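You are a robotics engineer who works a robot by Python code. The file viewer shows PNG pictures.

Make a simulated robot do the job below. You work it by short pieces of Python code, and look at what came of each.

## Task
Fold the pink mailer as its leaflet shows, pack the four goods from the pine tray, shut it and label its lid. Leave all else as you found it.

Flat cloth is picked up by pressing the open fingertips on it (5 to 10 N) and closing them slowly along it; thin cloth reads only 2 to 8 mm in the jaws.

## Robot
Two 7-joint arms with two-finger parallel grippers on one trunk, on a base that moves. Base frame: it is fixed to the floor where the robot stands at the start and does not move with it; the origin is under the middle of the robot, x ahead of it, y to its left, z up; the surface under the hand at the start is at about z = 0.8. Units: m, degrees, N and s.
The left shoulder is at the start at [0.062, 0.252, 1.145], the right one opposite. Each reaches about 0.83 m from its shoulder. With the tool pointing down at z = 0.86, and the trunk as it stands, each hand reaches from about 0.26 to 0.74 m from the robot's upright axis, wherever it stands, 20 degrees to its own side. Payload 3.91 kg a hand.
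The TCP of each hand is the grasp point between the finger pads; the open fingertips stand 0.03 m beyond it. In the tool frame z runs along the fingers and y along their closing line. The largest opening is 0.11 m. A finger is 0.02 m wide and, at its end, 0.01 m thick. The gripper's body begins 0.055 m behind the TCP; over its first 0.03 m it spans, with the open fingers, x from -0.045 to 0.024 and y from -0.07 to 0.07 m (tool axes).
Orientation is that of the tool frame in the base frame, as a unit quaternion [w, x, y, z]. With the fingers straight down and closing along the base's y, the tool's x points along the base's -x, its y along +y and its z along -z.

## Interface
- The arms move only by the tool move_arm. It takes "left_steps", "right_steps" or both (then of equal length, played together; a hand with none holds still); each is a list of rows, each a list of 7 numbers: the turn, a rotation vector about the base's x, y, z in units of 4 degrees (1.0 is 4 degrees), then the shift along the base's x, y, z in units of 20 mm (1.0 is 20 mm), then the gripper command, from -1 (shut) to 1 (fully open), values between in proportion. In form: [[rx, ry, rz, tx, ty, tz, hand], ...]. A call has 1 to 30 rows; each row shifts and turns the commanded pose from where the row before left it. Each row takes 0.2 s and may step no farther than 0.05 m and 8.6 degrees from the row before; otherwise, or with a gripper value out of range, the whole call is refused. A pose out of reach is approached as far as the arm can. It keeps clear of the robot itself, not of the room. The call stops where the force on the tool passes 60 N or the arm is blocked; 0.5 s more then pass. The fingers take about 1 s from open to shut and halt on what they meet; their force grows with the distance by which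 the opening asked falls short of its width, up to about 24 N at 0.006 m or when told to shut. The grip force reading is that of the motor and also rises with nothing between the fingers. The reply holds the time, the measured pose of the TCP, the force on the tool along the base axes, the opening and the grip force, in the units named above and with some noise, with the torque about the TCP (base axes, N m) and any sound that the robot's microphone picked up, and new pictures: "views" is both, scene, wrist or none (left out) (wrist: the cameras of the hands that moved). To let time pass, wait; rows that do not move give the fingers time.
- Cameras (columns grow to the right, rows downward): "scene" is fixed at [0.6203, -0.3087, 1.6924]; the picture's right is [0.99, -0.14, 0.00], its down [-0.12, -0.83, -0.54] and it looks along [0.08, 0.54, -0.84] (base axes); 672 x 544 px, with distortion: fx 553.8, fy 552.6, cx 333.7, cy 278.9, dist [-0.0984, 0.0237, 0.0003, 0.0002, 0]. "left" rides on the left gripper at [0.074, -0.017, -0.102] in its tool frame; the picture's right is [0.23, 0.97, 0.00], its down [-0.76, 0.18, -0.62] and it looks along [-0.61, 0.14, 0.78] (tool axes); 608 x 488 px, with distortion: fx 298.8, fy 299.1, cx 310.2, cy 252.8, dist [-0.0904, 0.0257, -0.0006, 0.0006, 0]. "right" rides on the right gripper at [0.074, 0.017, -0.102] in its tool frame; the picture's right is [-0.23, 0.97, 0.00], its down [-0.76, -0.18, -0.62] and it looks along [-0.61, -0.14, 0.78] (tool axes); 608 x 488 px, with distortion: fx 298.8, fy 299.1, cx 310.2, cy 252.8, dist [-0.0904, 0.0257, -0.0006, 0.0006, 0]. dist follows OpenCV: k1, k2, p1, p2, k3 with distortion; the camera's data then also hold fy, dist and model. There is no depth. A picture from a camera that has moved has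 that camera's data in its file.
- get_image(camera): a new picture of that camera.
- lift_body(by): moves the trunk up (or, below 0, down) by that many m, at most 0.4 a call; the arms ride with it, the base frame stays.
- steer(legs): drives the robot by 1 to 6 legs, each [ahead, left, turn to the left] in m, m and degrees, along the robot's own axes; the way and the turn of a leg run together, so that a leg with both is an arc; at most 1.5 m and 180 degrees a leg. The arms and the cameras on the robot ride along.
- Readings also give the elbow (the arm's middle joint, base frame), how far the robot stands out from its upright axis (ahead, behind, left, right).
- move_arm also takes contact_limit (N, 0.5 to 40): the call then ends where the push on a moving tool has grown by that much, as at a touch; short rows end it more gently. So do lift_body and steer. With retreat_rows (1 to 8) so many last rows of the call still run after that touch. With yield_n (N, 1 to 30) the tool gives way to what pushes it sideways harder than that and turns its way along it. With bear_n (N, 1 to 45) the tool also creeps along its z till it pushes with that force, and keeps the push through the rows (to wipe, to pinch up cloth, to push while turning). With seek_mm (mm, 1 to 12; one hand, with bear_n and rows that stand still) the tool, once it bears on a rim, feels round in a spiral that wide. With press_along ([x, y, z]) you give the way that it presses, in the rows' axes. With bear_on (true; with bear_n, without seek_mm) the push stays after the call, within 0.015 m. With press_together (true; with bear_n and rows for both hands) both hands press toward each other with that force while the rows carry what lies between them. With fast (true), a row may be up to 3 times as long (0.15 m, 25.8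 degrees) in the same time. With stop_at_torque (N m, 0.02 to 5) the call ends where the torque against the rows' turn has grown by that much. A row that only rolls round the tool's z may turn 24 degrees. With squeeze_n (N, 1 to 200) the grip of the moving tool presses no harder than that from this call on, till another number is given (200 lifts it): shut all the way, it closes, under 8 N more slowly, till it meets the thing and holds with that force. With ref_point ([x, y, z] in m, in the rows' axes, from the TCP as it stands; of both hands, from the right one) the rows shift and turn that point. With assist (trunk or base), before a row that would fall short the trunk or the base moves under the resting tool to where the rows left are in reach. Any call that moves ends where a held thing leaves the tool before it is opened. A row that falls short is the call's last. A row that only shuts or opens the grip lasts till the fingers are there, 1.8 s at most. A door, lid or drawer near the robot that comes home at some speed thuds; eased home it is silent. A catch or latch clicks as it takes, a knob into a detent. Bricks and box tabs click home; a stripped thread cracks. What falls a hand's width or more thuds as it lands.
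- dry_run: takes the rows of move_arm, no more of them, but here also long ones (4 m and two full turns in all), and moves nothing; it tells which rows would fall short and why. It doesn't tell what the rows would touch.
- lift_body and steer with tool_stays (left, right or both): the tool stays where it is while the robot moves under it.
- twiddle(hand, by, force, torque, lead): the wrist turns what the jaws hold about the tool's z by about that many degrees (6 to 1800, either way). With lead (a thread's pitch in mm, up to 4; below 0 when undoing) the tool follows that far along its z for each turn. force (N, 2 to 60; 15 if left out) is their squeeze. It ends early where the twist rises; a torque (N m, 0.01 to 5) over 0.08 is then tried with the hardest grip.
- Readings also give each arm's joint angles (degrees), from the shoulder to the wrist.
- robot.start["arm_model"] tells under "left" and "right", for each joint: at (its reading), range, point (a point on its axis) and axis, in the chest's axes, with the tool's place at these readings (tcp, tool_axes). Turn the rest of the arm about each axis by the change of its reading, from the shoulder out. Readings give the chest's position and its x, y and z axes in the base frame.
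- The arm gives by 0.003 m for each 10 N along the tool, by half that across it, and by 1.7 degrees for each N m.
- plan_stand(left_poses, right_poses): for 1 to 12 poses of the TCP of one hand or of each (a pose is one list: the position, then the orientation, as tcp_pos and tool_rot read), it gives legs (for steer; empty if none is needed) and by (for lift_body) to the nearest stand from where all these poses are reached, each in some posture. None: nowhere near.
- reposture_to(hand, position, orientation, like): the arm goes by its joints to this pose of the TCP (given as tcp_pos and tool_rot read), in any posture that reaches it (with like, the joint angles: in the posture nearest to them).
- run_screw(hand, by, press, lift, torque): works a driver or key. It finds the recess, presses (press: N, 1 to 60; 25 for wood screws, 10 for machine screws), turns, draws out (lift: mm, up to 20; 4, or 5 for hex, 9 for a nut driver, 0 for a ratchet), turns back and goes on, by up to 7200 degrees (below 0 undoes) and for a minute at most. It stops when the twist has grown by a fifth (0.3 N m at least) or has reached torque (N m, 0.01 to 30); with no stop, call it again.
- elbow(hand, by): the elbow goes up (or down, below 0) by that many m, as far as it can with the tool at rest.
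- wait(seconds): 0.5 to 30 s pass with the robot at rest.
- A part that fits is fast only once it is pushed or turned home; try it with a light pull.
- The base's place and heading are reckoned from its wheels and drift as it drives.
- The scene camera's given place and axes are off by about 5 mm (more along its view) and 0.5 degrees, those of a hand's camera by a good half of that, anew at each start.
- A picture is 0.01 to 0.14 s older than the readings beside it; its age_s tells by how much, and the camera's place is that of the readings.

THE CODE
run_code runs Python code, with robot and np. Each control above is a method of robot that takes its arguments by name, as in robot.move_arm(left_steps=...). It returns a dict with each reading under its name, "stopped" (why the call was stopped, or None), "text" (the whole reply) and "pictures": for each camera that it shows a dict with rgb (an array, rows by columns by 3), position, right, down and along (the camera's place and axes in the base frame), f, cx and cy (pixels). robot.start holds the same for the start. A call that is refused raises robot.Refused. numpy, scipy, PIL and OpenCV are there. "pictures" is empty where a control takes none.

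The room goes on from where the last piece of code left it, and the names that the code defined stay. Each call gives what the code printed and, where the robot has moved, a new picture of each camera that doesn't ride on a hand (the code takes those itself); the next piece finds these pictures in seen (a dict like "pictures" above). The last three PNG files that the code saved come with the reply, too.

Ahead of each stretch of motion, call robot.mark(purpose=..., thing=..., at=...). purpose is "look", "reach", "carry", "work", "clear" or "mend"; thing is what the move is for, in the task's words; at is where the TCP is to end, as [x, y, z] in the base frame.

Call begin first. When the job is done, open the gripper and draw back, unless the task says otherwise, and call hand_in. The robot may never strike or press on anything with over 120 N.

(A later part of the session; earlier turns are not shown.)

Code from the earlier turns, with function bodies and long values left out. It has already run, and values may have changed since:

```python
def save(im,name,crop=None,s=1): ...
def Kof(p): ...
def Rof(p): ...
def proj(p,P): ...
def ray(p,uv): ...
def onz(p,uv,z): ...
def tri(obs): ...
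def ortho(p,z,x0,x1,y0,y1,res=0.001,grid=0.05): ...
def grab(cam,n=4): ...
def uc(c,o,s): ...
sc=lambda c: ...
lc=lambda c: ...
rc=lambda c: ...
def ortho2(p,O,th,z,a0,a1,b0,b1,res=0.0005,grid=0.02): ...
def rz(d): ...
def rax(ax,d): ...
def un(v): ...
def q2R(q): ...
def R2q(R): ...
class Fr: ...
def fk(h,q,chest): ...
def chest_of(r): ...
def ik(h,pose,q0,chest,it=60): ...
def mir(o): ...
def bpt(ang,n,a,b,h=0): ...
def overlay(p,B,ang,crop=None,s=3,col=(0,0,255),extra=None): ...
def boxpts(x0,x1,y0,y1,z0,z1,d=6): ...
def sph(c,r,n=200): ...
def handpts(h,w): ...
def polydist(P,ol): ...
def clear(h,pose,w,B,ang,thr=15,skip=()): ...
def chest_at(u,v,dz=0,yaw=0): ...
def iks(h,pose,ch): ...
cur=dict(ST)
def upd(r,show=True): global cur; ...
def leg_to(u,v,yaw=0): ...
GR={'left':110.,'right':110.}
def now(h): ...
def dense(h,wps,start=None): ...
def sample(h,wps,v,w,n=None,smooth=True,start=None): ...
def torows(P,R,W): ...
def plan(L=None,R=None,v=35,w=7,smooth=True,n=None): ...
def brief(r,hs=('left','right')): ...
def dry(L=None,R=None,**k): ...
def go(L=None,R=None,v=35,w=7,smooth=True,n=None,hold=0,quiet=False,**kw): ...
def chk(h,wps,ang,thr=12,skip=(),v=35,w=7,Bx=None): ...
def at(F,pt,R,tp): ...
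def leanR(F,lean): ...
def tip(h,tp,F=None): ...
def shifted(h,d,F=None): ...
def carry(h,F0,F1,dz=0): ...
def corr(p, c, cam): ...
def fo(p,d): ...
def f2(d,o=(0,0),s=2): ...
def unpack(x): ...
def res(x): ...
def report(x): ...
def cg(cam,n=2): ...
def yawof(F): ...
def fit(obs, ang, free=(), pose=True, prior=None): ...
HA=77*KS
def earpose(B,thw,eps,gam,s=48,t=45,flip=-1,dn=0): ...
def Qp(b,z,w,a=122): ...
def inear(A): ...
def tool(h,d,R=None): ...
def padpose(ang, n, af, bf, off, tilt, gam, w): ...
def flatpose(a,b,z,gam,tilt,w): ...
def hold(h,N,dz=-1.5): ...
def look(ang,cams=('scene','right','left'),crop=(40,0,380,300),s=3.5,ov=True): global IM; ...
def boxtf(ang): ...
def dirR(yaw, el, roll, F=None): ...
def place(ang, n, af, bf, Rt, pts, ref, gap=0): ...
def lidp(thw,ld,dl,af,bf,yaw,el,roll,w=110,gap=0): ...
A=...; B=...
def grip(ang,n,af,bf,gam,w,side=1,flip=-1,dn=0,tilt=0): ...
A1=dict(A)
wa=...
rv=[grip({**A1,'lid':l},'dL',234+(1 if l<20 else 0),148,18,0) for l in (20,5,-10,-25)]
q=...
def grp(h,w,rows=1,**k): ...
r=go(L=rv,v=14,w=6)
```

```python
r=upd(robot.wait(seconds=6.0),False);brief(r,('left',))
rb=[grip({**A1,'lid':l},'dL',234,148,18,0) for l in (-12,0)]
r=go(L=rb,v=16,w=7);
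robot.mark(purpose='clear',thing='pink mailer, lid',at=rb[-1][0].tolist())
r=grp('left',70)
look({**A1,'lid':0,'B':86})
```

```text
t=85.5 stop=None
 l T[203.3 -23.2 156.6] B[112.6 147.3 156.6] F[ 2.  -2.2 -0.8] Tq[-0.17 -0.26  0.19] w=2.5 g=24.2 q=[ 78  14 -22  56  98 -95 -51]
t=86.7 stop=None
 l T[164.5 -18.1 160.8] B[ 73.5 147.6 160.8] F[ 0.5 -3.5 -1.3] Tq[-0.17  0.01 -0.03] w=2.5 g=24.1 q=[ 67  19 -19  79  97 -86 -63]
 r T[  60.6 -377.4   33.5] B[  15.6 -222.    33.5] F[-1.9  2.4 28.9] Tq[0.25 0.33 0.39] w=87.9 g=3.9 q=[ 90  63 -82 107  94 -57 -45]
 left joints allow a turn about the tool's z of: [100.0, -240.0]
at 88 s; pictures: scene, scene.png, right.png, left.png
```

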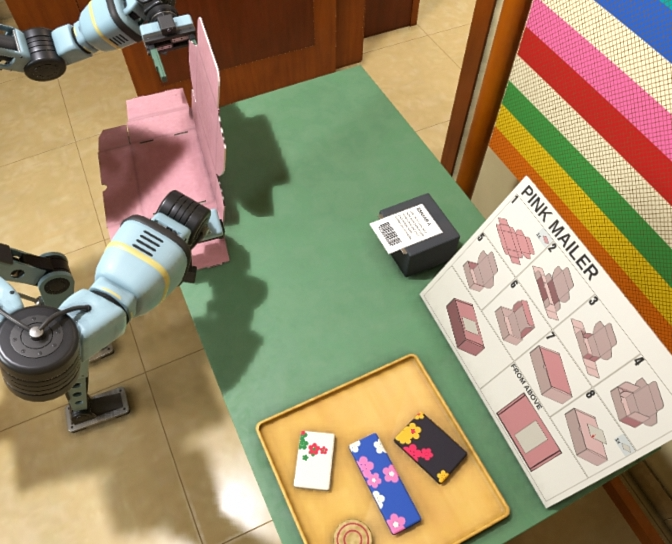

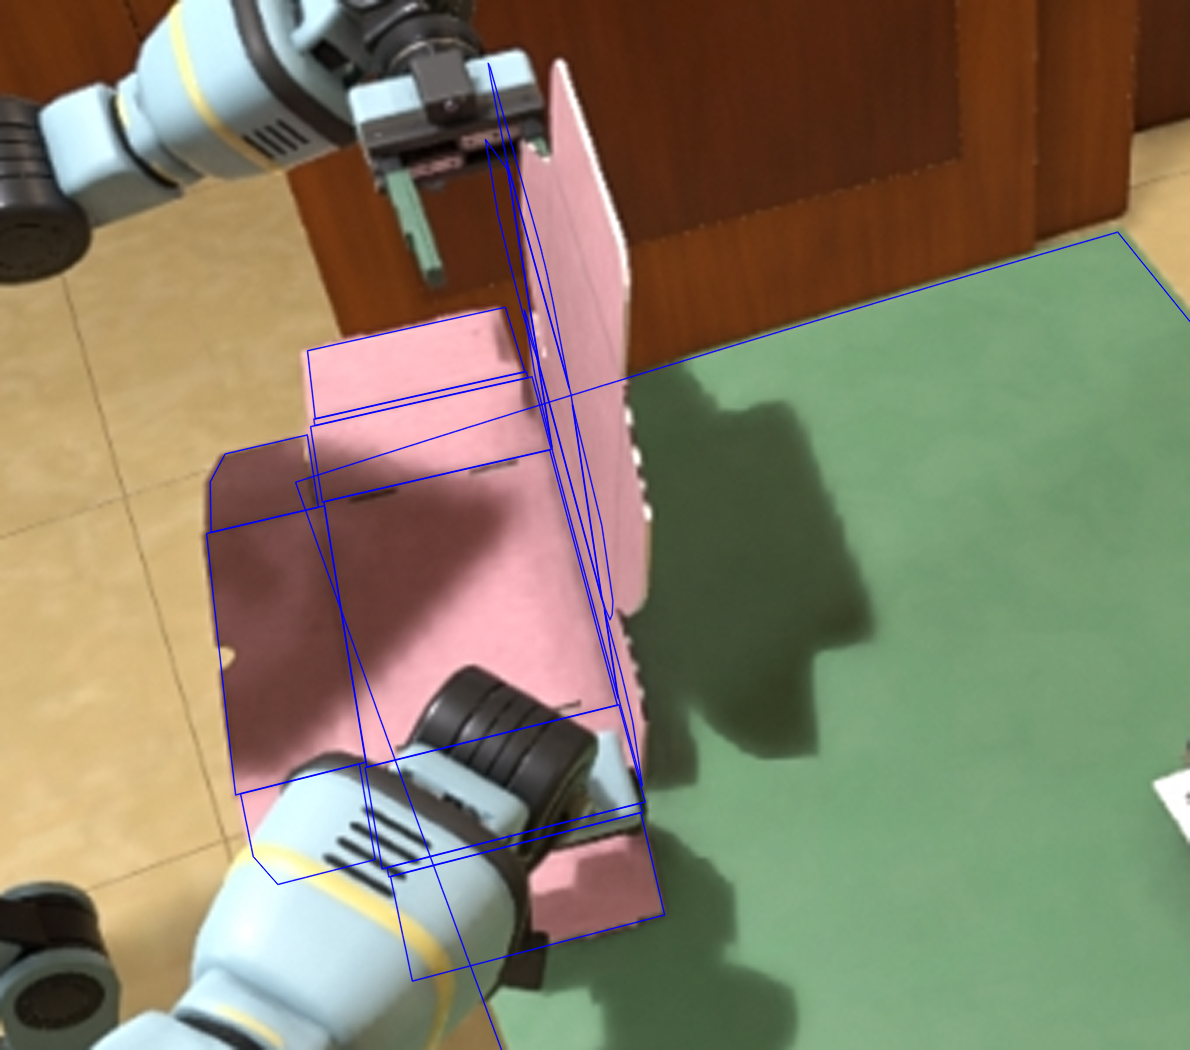

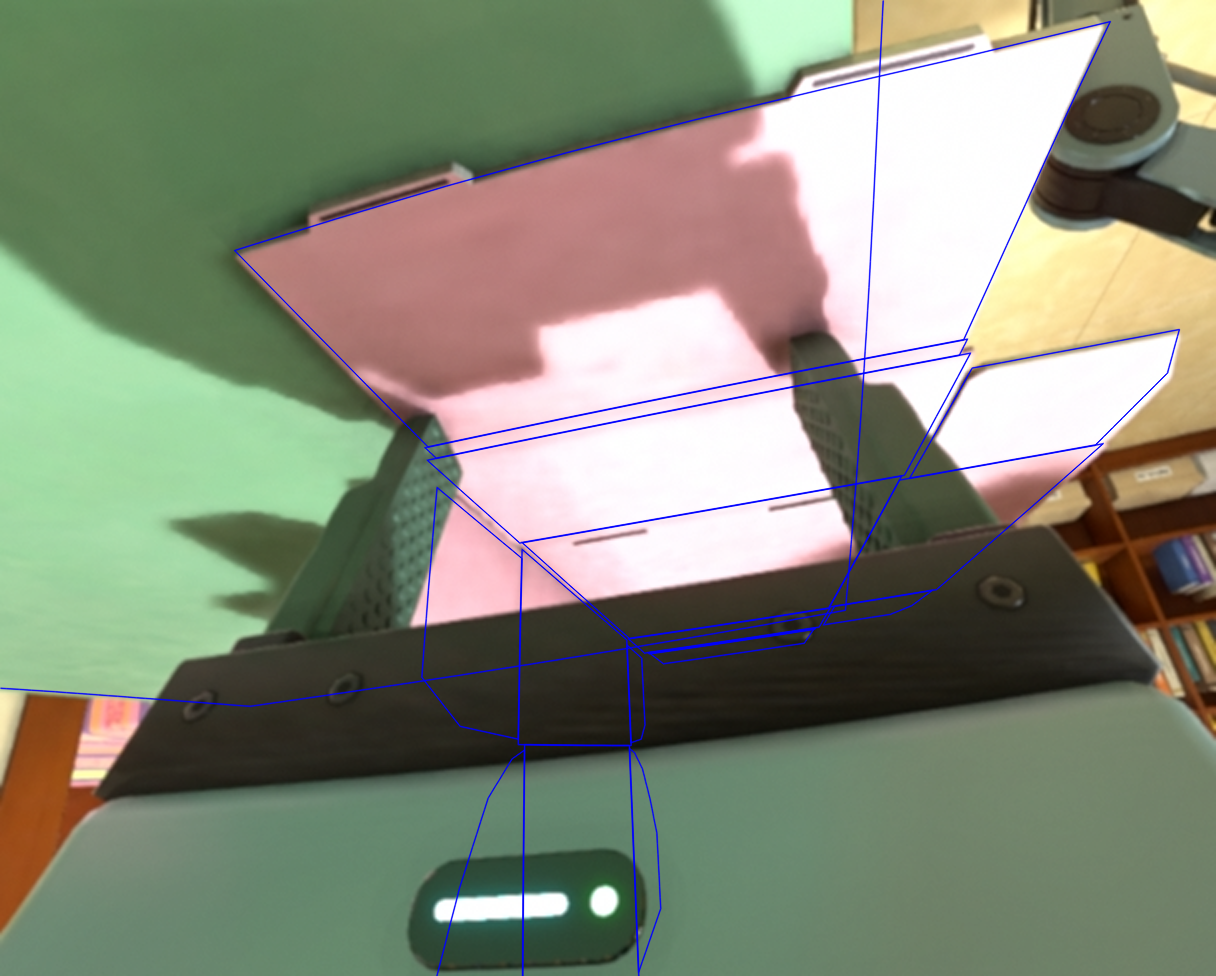

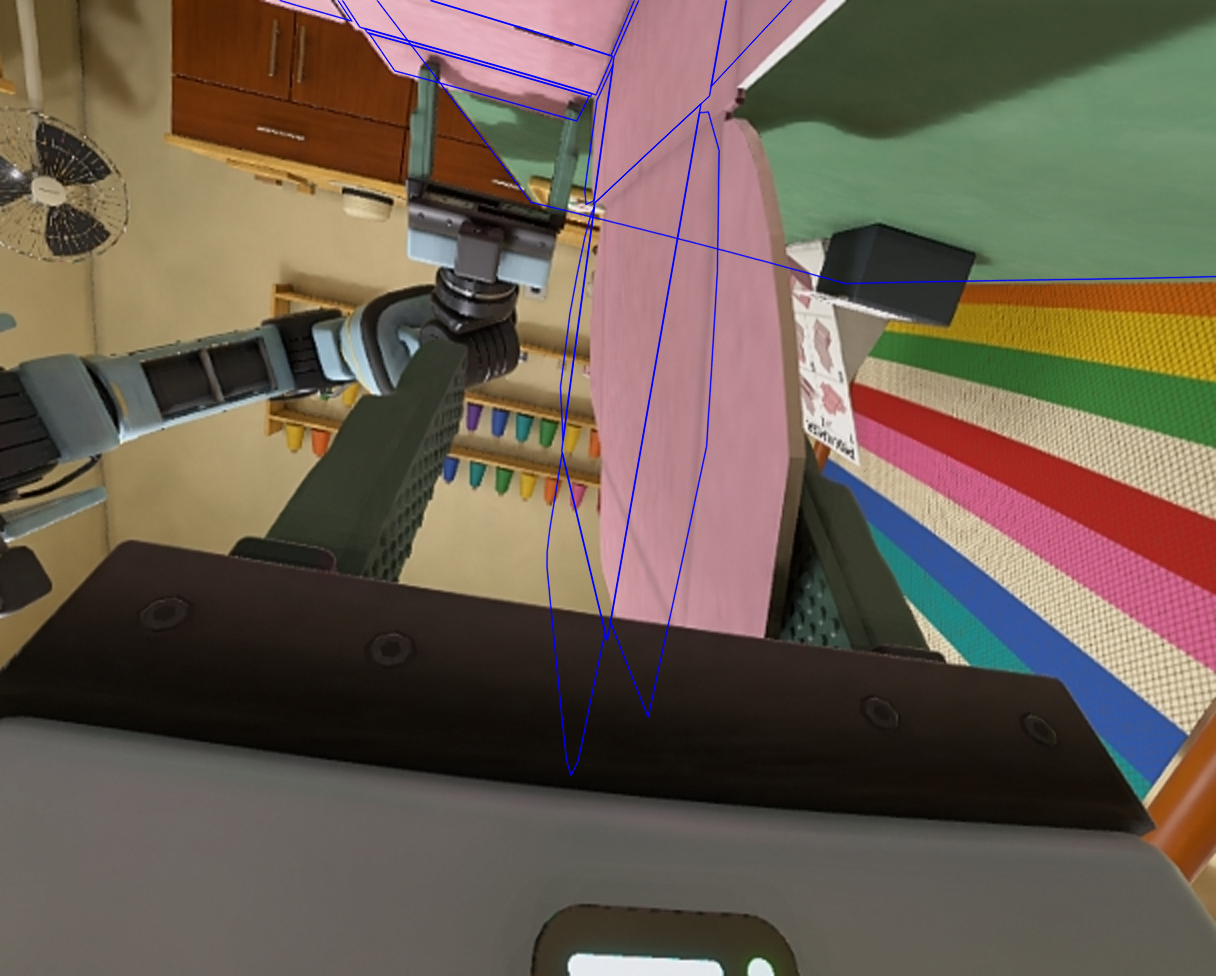

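```python
ov=[grip({'B':t,'lid':l,'dL':5},'dL',234,148,18,0) for t,l in ((100,1),(114,2),(128,3),(141,3))]
print(clear('left',ov[-1],3,B,{'B':141,'lid':3,'dL':5},25));dry(ov)
robot.mark(purpose='work',thing='pink mailer, back wall',at=ov[-1][0].tolist())
r=grp('left',0)
r=go(L=ov,v=20,w=6)
look({'B':140,'lid':3,'dL':5},('scene','left'))
for i in range(3):
    r=upd(robot.wait(seconds=10.0),False);print(r['clock'],(np.array(r['left_force'])@B.R).round(2),(np.array(r['left_torque'])@B.R).round(3),B.inv(r['left_tcp_pos']))
```

```text
{'f+:lid': 10, 'f+:dL': 1, 'f-:lid': 10, 'f-:dL': 1, 'body:dL': 18}
12 rows: every row is in reach
t=91.2 stop=None
 l T[41.1 -1.1 98.7] B[-51.1 148.9  98.7] F[-1.5  1.1  4.5] Tq[ 0.08 -0.18  0.3 ] w=2.5 g=23.8 q=[  31   20   -5  109   97  -71 -120]
 r T[  60.6 -377.4   33.5] B[  15.6 -222.    33.5] F[-0.4  2.5 28.9] Tq[0.22 0.37 0.31] w=87.9 g=4.4 q=[ 90  63 -82 107  94 -57 -45]
 left joints allow a turn about the tool's z of: [50.0, -330.0]
101.2 [-0.02  1.02  3.  ] [-0.011 -0.232  0.18 ] [-50.899 148.749  98.6  ]
111.2 [-1.33  1.05  3.5 ] [-0.023 -0.24   0.16 ] [-50.801 148.731  98.5  ]
121.2 [-0.17  0.74  4.8 ] [-0.019 -0.159  0.14 ] [-50.801 148.731  98.5  ]
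at 121 s; pictures: scene, scene.png, left.png
```

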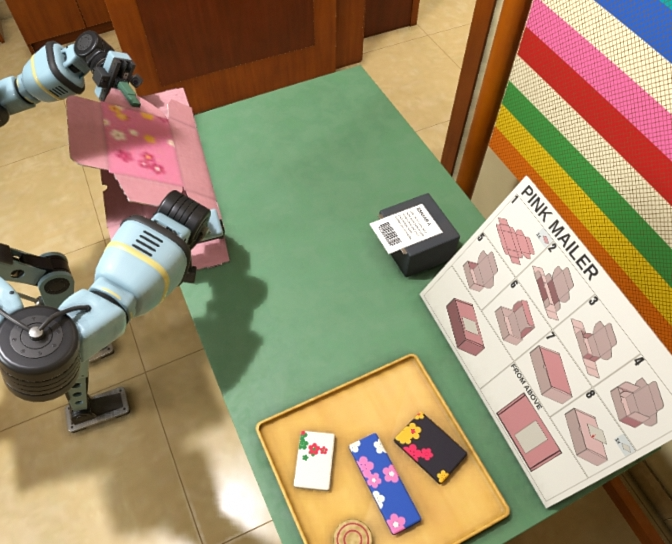

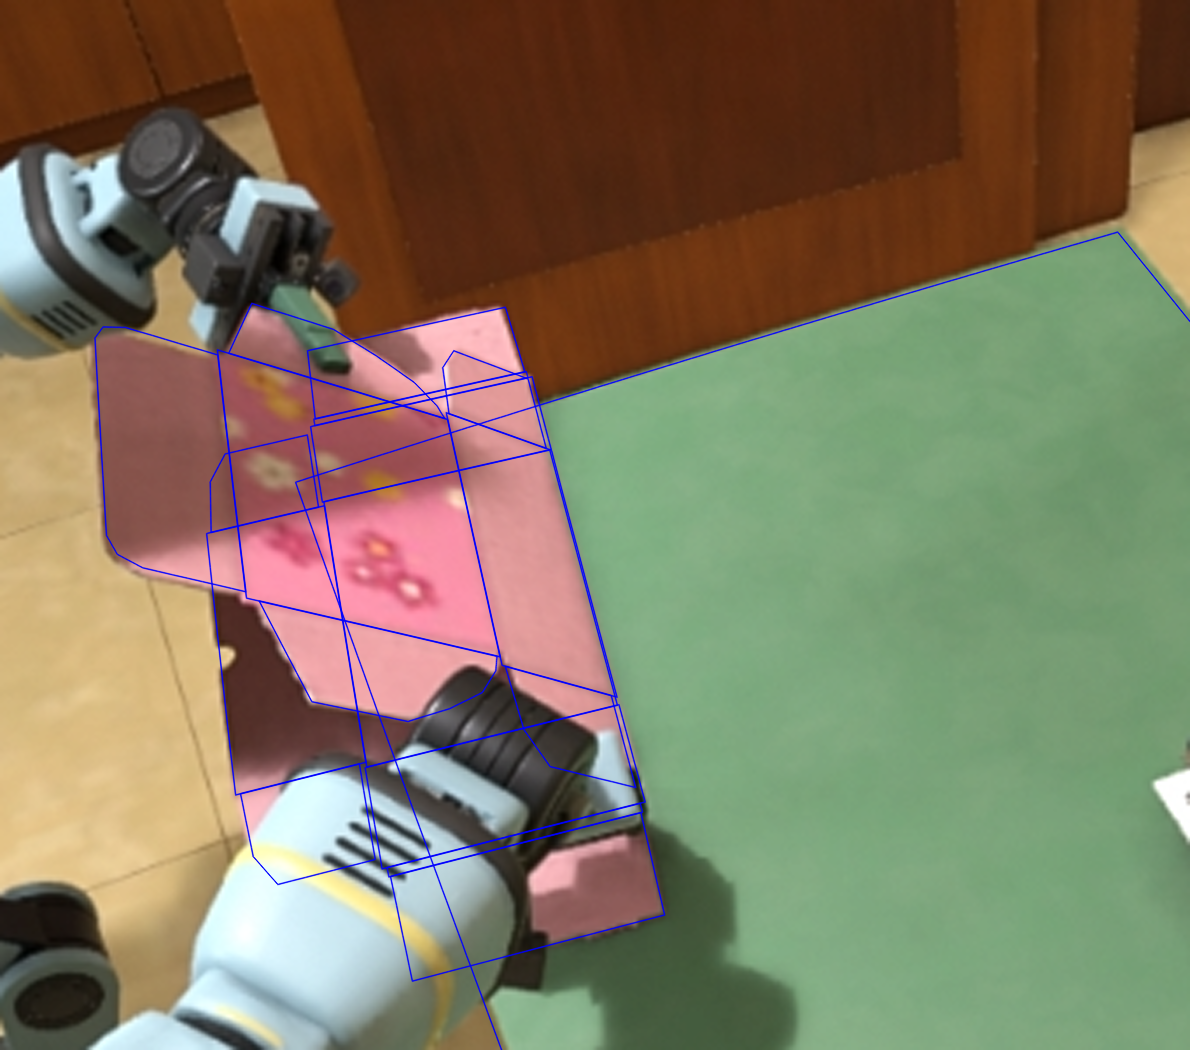

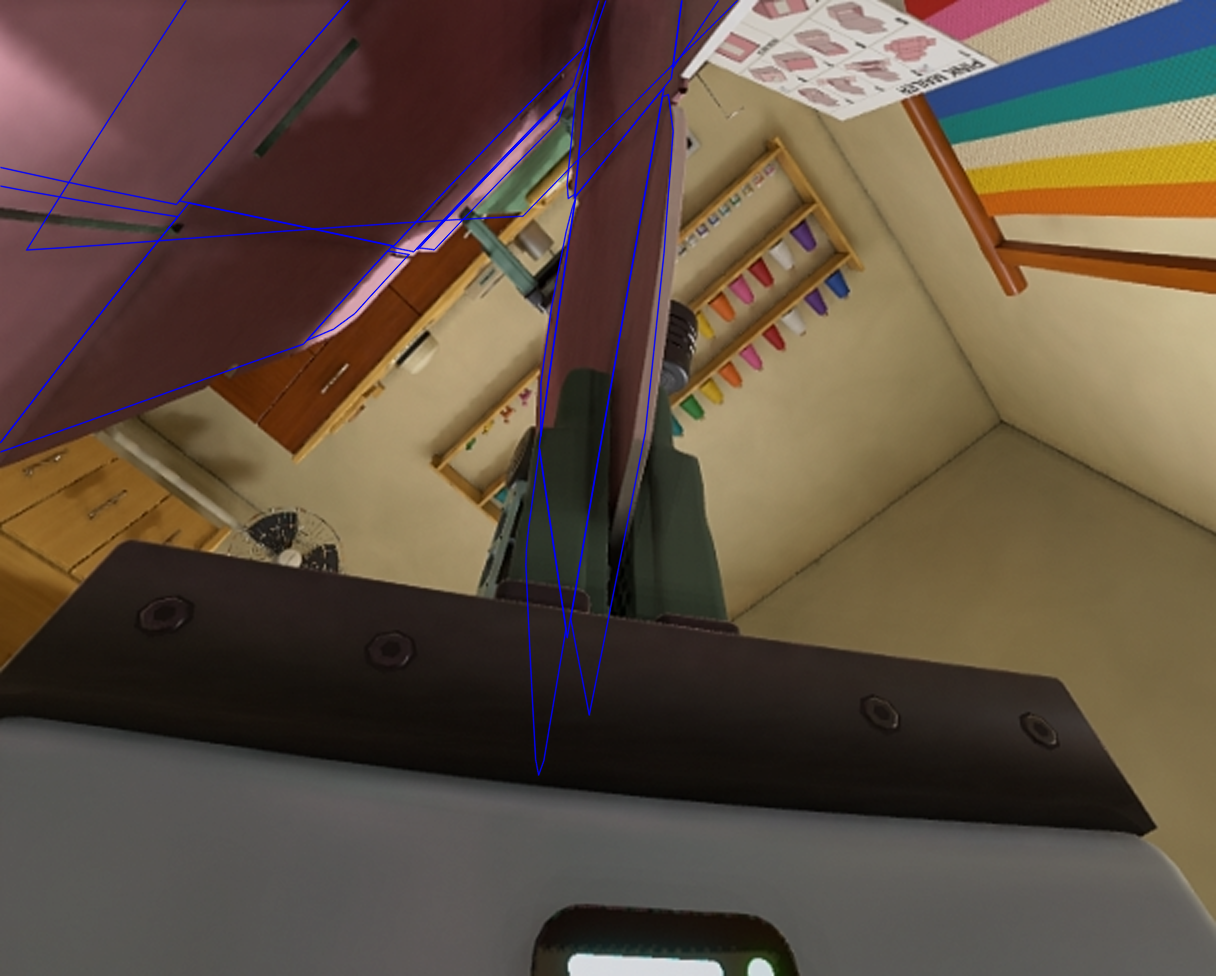

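```python
bk=[grip({'B':t,'lid':l,'dL':5},'dL',234,148,18,0) for t,l in ((126,2),(110,1),(96,0),(83,0))]
robot.mark(purpose='clear',thing='pink mailer, back wall',at=bk[-1][0].tolist())
r=go(L=bk,v=26,w=7)
r=grp('left',80)
look({'B':83,'lid':0,'dL':5},('scene','left'))
```

```text
t=123.7 stop=None
 l T[183.6 -18.6 159.6] B[ 92.4 149.4 159.6] F[1.7 1.8 2.4] Tq[ 0.14 -0.1  -0.04] w=2.5 g=23.6 q=[ 71  18 -21  71  98 -89 -60]
 r T[  60.5 -377.6   33.5] B[  15.6 -222.2   33.5] F[-2.   0.5 29.4] Tq[0.19 0.3  0.19] w=87.6 g=4.2 q=[ 90  63 -82 107  94 -57 -45]
 left joints allow a turn about the tool's z of: [110.0, -240.0]
at 125 s; pictures: scene, scene.png, left.png
```

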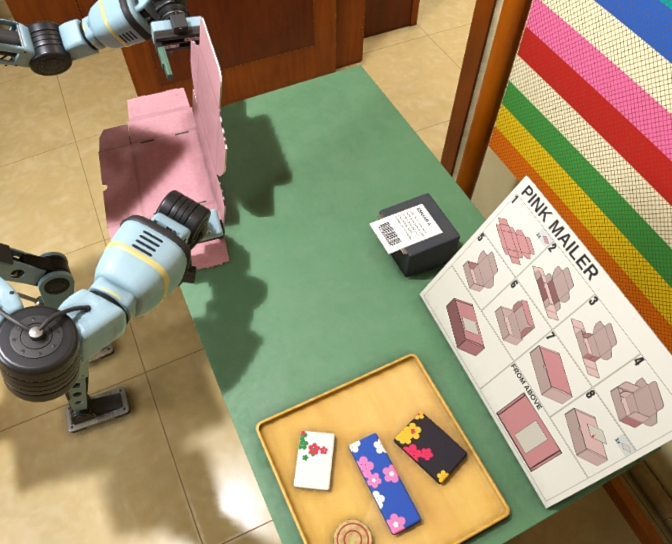

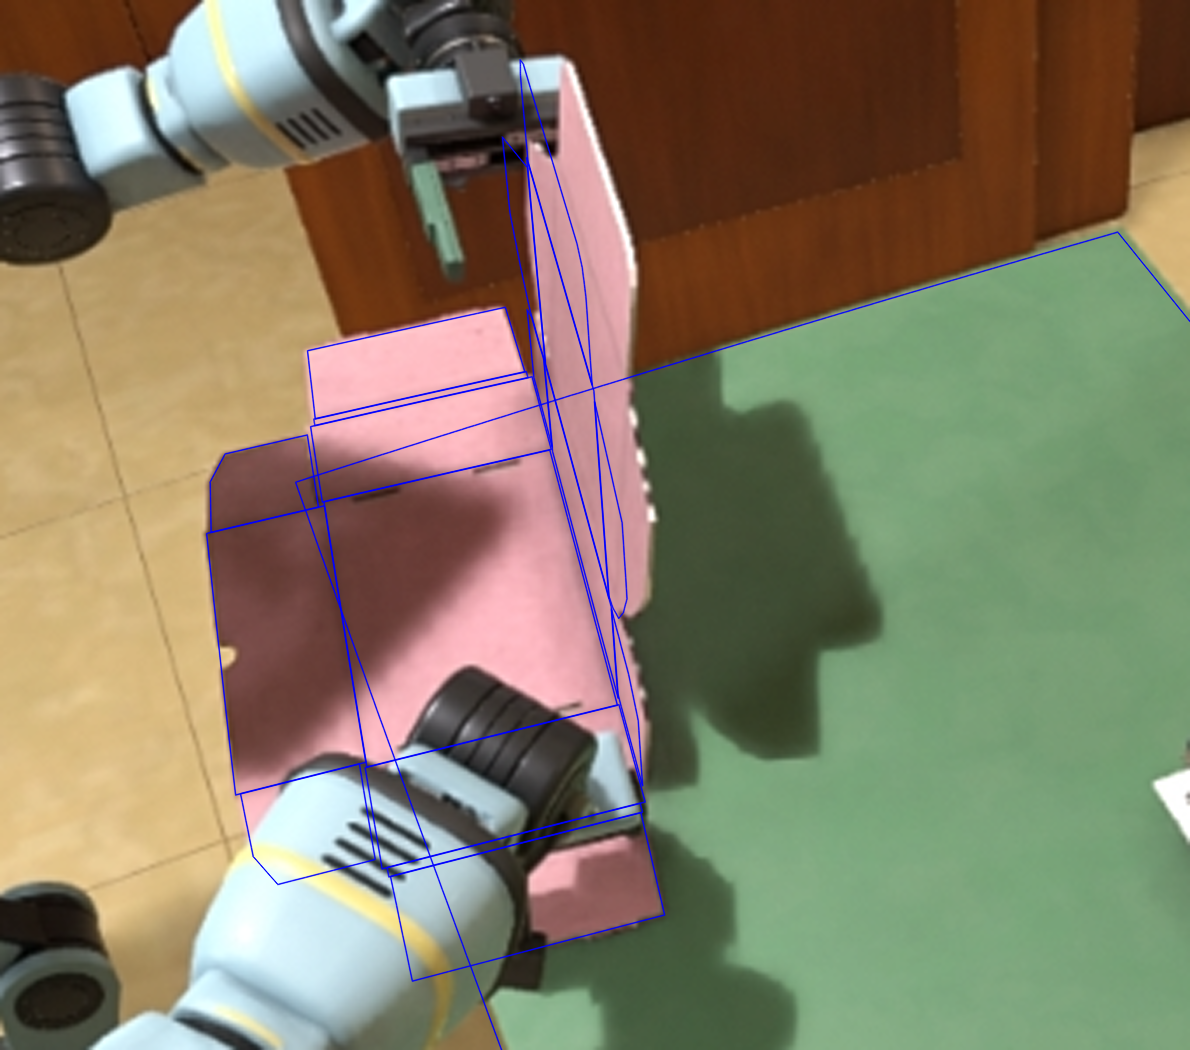

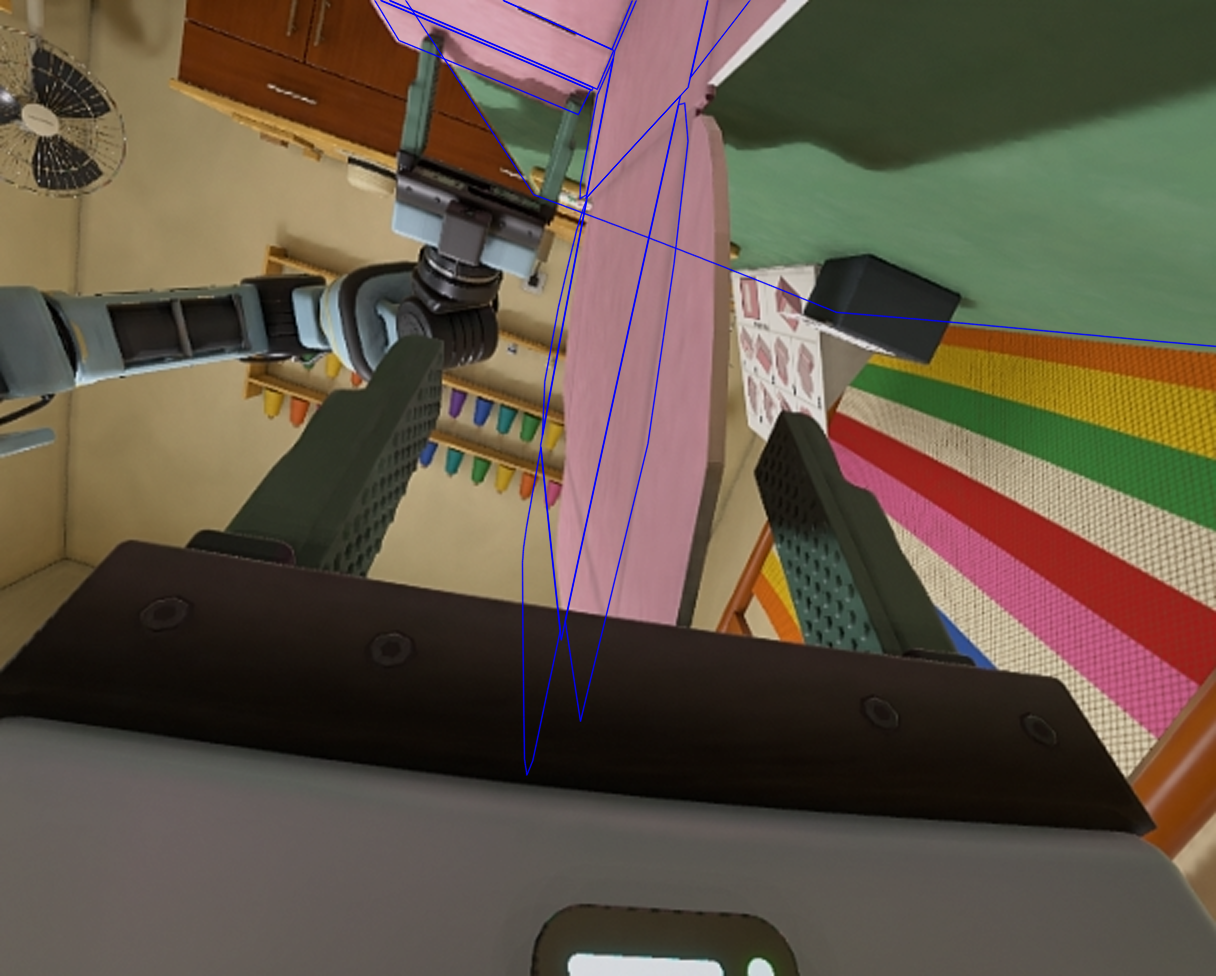

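```python
A={'B':78,'lid':0.5,'dL':4,'eBL':0}
def fingers(h,w): P=handpts(h,w);return np.r_[P['f+'],P['f-']]
def frontp(thw,rho,yaw,el,gap=0,b=48):
    an={**A,'F':thw}
    return (*place(an,'F',-HA-rho,b,dirR(yaw,el,90),fingers('left',0),(0,0,30),gap),0),an
RV=leanR(B,3)
hp=(*at(B,(9,-42,5),RV,(10,0,30)),104)
hw=[(*shifted('right',(0,-3,16)),88),(*at(B,(0,-130,45),B.rot((0.05,0.25,-1),(-0.7,0.7,0)),(10,0,30)),98),(*at(B,(8,-48,20),RV,(10,0,30)),104),hp]
f0,_=frontp(0,57,-55,33,gap=5)
lw=[(*tool('left',(0,0,-62)),70),(B.p(-30,245,150),dirR(-75,24,88),30),(B.p(-150,170,70),dirR(-60,30,90),0),(f0[0]-f0[1][:,2]*0.05,f0[1],0),f0]
chk('left',lw,A,thr=15,v=20);chk('right',hw,A,thr=15,v=20)
KF=[(8,58,-55,33),(25,60,-55,33),(45,62,-54,35),(70,62,-52,40),(95,62,-50,46),(118,62,-48,52),(136,62,-46,56)]
q=cur['left_joint angles']
for w_ in lw: q,e=ik('left',w_,q,chest_of(cur),60)
print(q.round(),e,B.inv(f0[0]))
fw=[]
def hh(L,wl,R,wr):
    a=np.concatenate(list(handpts('left',wl).values()))[::3]@L[1].T/1000+L[0];b=np.concatenate(list(handpts('right',wr).values()))[::3]@R[1].T/1000+R[0]
    from scipy.spatial import cKDTree
    return round(cKDTree(a).query(b)[0].min()*1000)
for kp in KF:
    po,an=frontp(*kp);fw.append(po);q,e=ik('left',po,q,chest_of(cur),60)
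    print(kp[0],B.inv(po[0]).round(),q.round(),round(e),clear('left',po,0,B,an,20,skip=('F',)),clear('right',hp,104,B,an,20,skip=('base','oR')),hh(po,0,hp,104))
dry(lw,hw);dry(lw+fw)
```

```text
left 31 {'f+:dL': (13, 5), 'f+:F': (0, 24), 'f+:eFL': (1, 24), 'f-:F': (0, 24), 'f-:eFL': (5, 23), 'body:eFL': (0, 28), 'body:F': (2, 30)}
right 18 {'f+:table': (5, 17), 'f+:iR': (9, 0), 'f-:table': (5, 17), 'f-:iR': (9, 0), 'f+:base': (4, 17), 'f-:base': (4, 17), 'f-:oR': (14, 17)}
[ 14.  27. -31. 124.  42. -47. -31.] 2.72755864379545e-13 [-146.968   68.61   -41.976]
8 [-153.   69.  -14.] [ 14.  27. -30. 130.  40. -52. -27.] 0 {'f+:eFL': 14, 'body:eFL': 0} {'f+:table': 5, 'f-:table': 5} 145
25 [-156.   69.   19.] [ 15.  27. -29. 135.  39. -57. -23.] 0 {'body:eFL': 2} {'f+:table': 5, 'f-:table': 5} 140
45 [-149.   68.   49.] [ 19.  25. -29. 139.  37. -65. -17.] 0 {'body:eFL': 11} {'f+:table': 5, 'f-:table': 5} 118
70 [-127.   66.   75.] [ 29.  23. -32. 139.  34. -77.  -8.] 0 {} {'f+:table': 5, 'f-:table': 5} 91
95 [-98.  64.  88.] [ 41.  22. -36. 136.  35. -86.   1.] 0 {} {'f+:table': 5, 'f-:table': 5} 73
118 [-69.  62.  87.] [ 52.  23. -43. 129.  38. -89.   8.] 0 {} {'f+:table': 5, 'f-:table': 5} 54
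136 [-48.  60.  77.] [ 59.  24. -49. 124.  40. -88.  13.] 0 {} {'f+:table': 5, 'f-:table': 5} 40
18 rows: every row is in reach
25 rows: every row is in reach
at 125 s; pictures: scene
```

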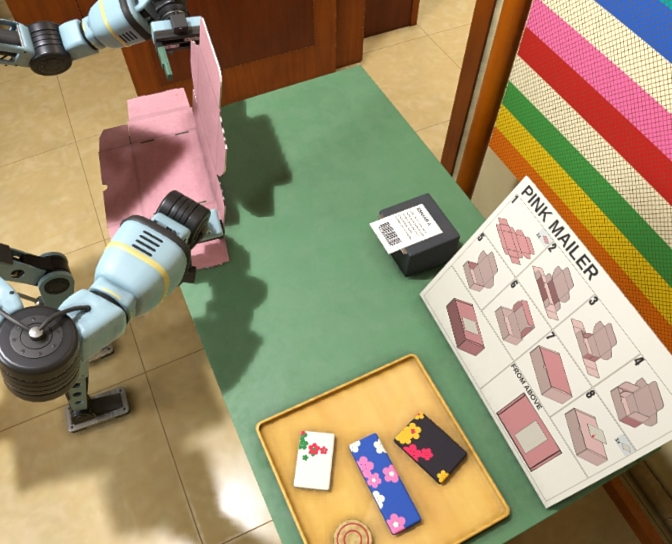

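```python
def frontp(thw,rho,yaw,el,roll=90,gap=0,b=48):
    an={**A,'F':thw}
    return (*place(an,'F',-HA-rho,b,dirR(yaw,el,roll),fingers('left',0),(0,0,30),gap),0),an
for yaw,el,roll,b in [(-35,33,90,60),(-40,35,90,60),(-35,45,90,55),(-45,35,45,55),(-45,40,20,55),(-45,30,0,55)]:
    o=[]
    for thw in (0,20,40):
        po,an=frontp(thw,62,yaw,el,roll,0,b);q,e=ik('left',po,[14,27,-30,130,40,-52,-27],chest_of(cur),60)
        o.append((tip_:=B.inv(po[0]+po[1][:,2]*.03).round(),int(q[3]),round(e),{k:v for k,v in clear('left',po,0,B,an,25).items() if k[0]!='f'}))
    print(yaw,el,roll,b,o)
```

```text
-35 33 90 60 [(array([-138.,   60.,  -30.]), 133, 0, {'body:eFL': 19}), (array([-141.,   60.,    3.]), 139, 0, {}), (array([-133.,   60.,   31.]), 142, 0, {})]
-40 35 90 60 [(array([-138.,   60.,  -34.]), 133, 0, {'body:eFL': 11}), (array([-142.,   60.,    0.]), 139, 0, {'body:eFL': 23}), (array([-134.,   60.,   30.]), 142, 0, {})]
-35 45 90 55 [(array([-138.,   55.,  -42.]), 133, 0, {'body:F': 21, 'body:eFL': 13}), (array([-144.,   55.,   -3.]), 140, 0, {}), (array([-136.,   55.,   28.]), 143, 0, {})]
-45 35 45 55 [(array([-138.,   55.,  -32.]), 132, 0, {'body:F': 23, 'body:eFL': 9}), (array([-142.,   55.,    2.]), 138, 0, {'body:eFL': 16}), (array([-134.,   55.,   30.]), 141, 0, {'body:eFL': 22})]
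-45 40 20 55 [(array([-138.,   55.,  -42.]), 132, 0, {'body:F': 17, 'body:eFL': 8}), (array([-144.,   55.,   -4.]), 138, 0, {}), (array([-136.,   55.,   28.]), 141, 0, {})]
-45 30 0 55 [(array([-138.,   55.,  -35.]), 130, 0, {'body:F': 22, 'body:eFL': 13}), (array([-143.,   55.,   -1.]), 136, 0, {}), (array([-134.,   55.,   30.]), 140, 0, {})]
at 125 s; pictures: none, as the robot has not moved
```

```python
f0,_=frontp(0,60,-35,30,gap=6,b=60)
lw=[(*tool('left',(0,8,-62)),70),(B.p(-40,250,150),dirR(-70,24,88),30),(B.p(-185,150,55),dirR(-45,30,90),0),(f0[0]-f0[1][:,2]*0.045+B.R@[-.008,0,-.006],f0[1],0),f0]
chk('left',lw,A,thr=15,v=20)
KF=[(8,61,-35,30,90,0,60),(25,62,-38,32,90,0,58),(45,62,-45,35,90,0,55),(70,62,-50,40,90,0,52),(95,62,-50,46,90,0,50),(118,62,-48,52,90,0,50),(134,62,-46,56,90,0,50)]
fw=[frontp(*k)[0] for k in KF]
print([{k:v for k,v in clear('left',w_,0,B,{**A,'F':k_[0]},18).items() if k[0]!='f'} for w_,k_ in zip(fw,KF)])
t=robot.dry_run(left_steps=torows(*sample('left',lw+fw,35,7,30)).tolist())['text'];print(t)
if 'every row' in t:
    robot.mark(purpose='reach',thing='pink mailer, front wall',at=f0[0].tolist())
    r=go(L=lw,R=hw,v=32)
    r=hold('right',32,-3);brief(r)
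    look(A)
```

```text
left 33 {'f+:F': (5, 32), 'f-:F': (10, 32), 'body:eFL': (15, 32)}
[{}, {}, {}, {}, {}, {}, {}]
left hand would fall short: row 16 (row 16: joint 4 at its end (1 is at the shoulder); short by 0.025 m and 3.0 degrees; another posture of the arm reaches the last pose; with assist the robot looks for a place from which the rows are in reach)
at 125 s; pictures: scene
```

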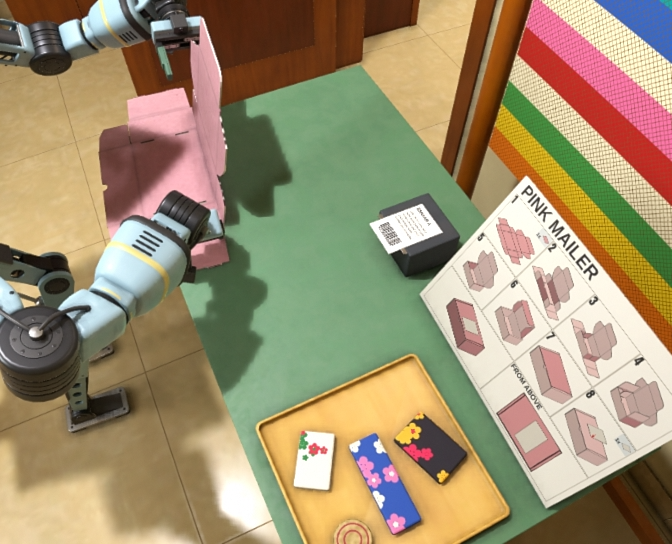

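```python
lw=[(*tool('left',(0,8,-62)),70),(B.p(-40,250,130),dirR(-72,22,88),30),(B.p(-165,165,38),dirR(-58,24,90),0),(B.p(-186,108,-10),dirR(-43,28,90),0),f0]
chk('left',lw,A,thr=15,v=20)
t=robot.dry_run(left_steps=torows(*sample('left',lw+fw,35,7,30)).tolist())['text'];print(t)
if 'every row' in t:
    robot.mark(purpose='reach',thing='pink mailer, front wall',at=f0[0].tolist())
    r=go(L=lw,R=hw,v=32)
    r=hold('right',32,-3);brief(r)
    look(A)
```

```text
left 31 {'f+:eFL': (2, 24), 'f-:eFL': (9, 24), 'f+:F': (1, 25), 'f-:F': (7, 25), 'body:eFL': (15, 30)}
every row is in reach
t=129.2 stop=None
 l T[-90.8 -45.5 -18.8] B[-176.4   88.1  -18.8] F[-47.4  32.9   6.6] Tq[ 0.45  0.51 -0.22] w=0.3 g=19.3 q=[ -9   0 -14 134  26 -52 -41]
 r T[  83.3 -203.4   37.5] B[ 16.2 -46.5  37.5] F[  4.8 -11.7  31.1] Tq[-0.8   0.17  0.32] w=105.9 g=5.8 q=[ 97  23 -86  95  70 -89  80]
 left joints allow a turn about the tool's z of: [290.0, 0.0]
 right joints allow a turn about the tool's z of: [110.0, -250.0]
t=130.0 stop=None
 l T[-90.7 -45.8 -19. ] B[-176.2   87.9  -19. ] F[-48.   32.7   6.6] Tq[ 0.4   0.53 -0.21] w=0.3 g=18.2 q=[ -9   0 -14 134  26 -52 -41]
 r T[  83.4 -203.4   37.6] B[ 16.4 -46.6  37.6] F[  2.7 -13.   33.2] Tq[-0.81  0.17  0.34] w=105.9 g=5.8 q=[ 97  23 -86  95  70 -89  79]
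 right joints allow a turn about the tool's z of: [110.0, -250.0]
at 130 s; pictures: scene, scene.png, right.png, left.png
```

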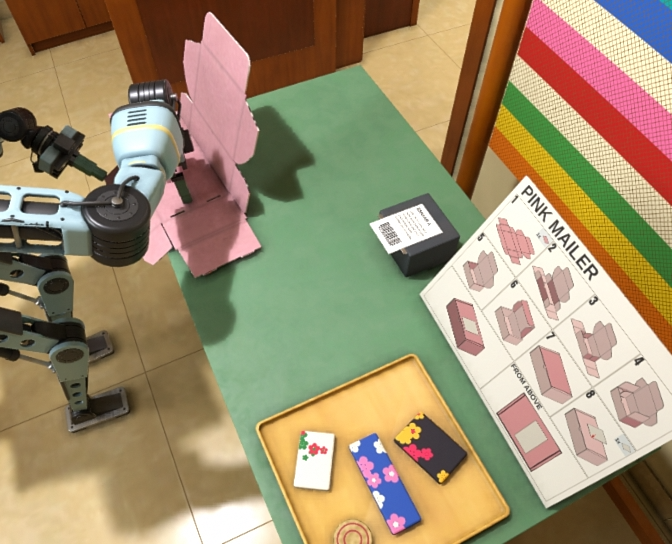

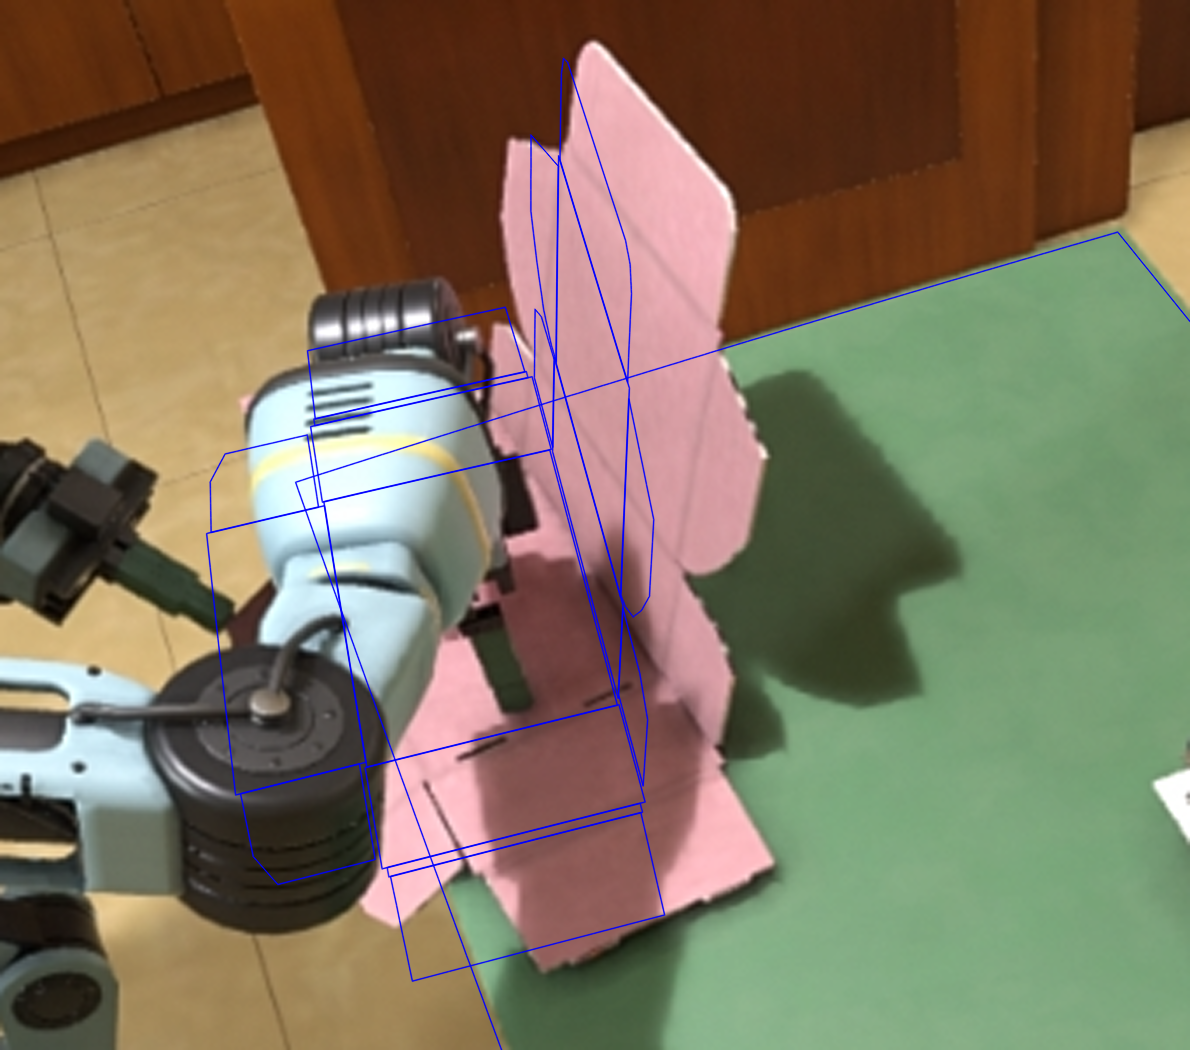

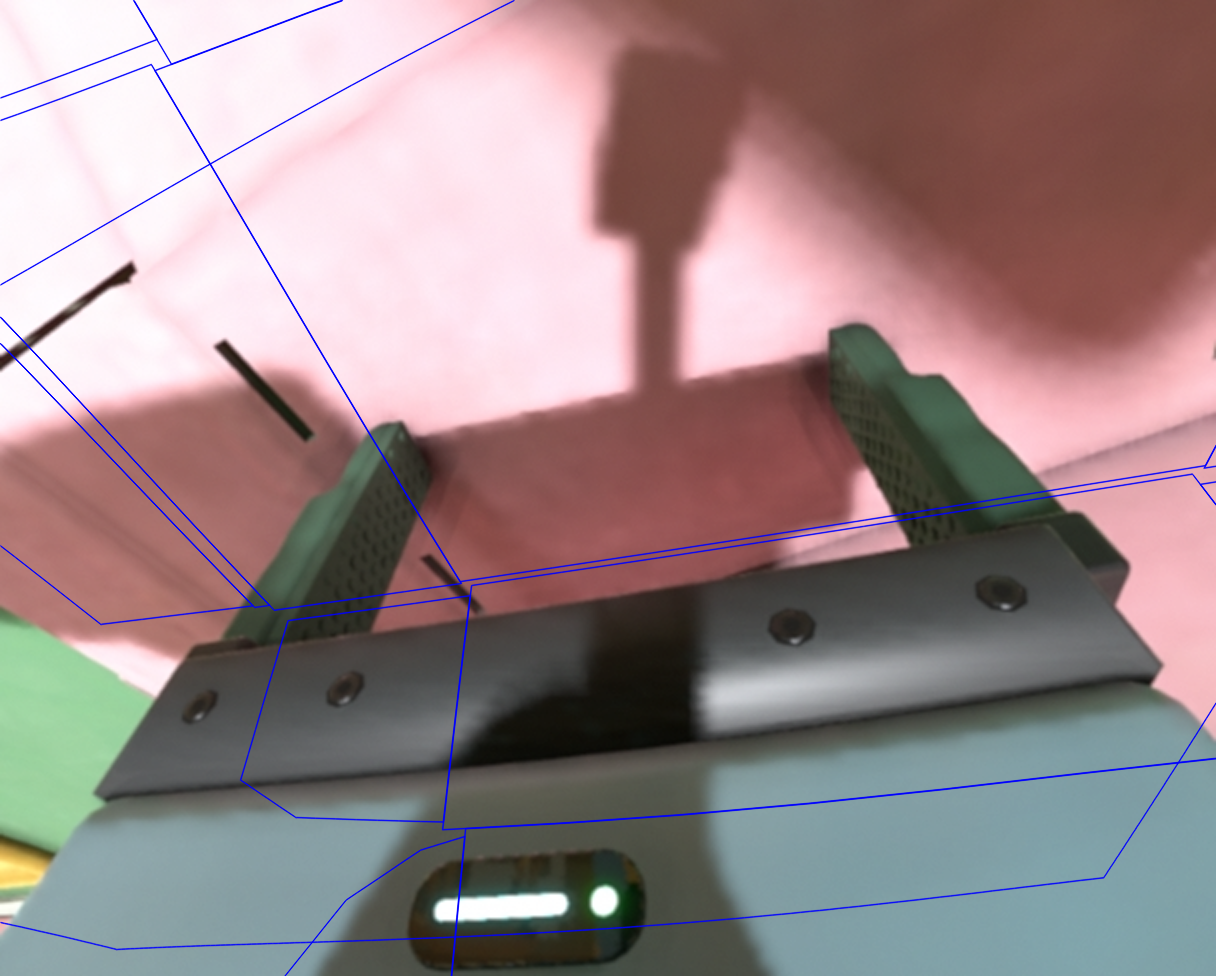

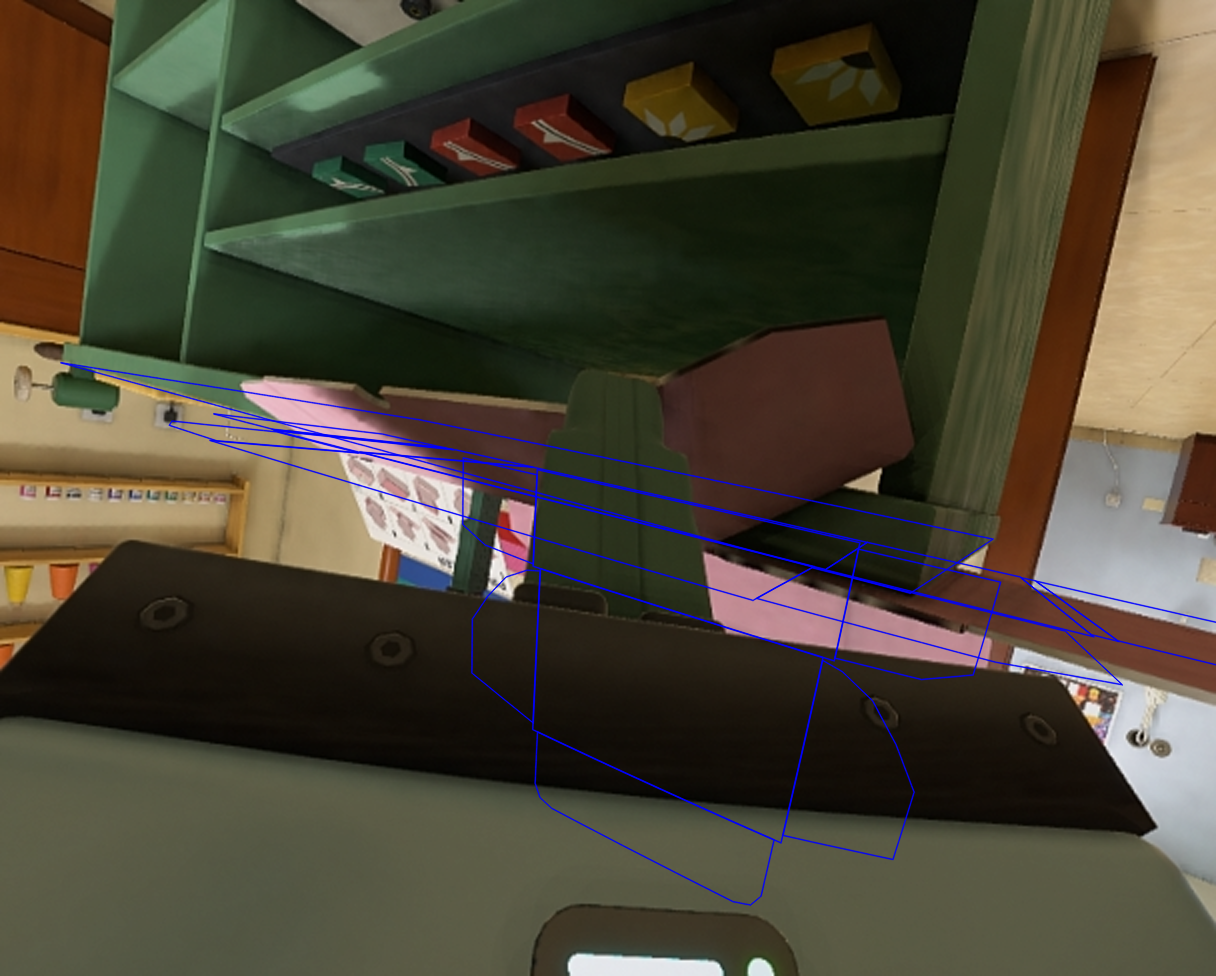

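```python
tg=shifted('left',(-36,26,2))
robot.mark(purpose='mend',thing='pink mailer, front wall',at=shifted('left',(-24,16,0))[0].tolist())
r=go(L=[tg],v=12)
look(A,ov=False)
```

```text
t=131.3 stop=None
 l T[-104.8  -33.8  -17.4] B[-191.8   98.   -17.4] F[-2.  -0.6  1.9] Tq[-0.01 -0.03  0.01] w=0.3 g=18.8 q=[-13   5 -13 136  32 -46 -42]
 r T[  85.2 -202.8   33.7] B[ 18.1 -45.7  33.7] F[ 0.  -5.4 28.3] Tq[-0.19  0.24  0.16] w=104.4 g=1.7 q=[ 96  23 -86  96  70 -88  80]
 left joints allow a turn about the tool's z of: [280.0, -10.0]
at 131 s; pictures: scene, scene.png, right.png, left.png
```

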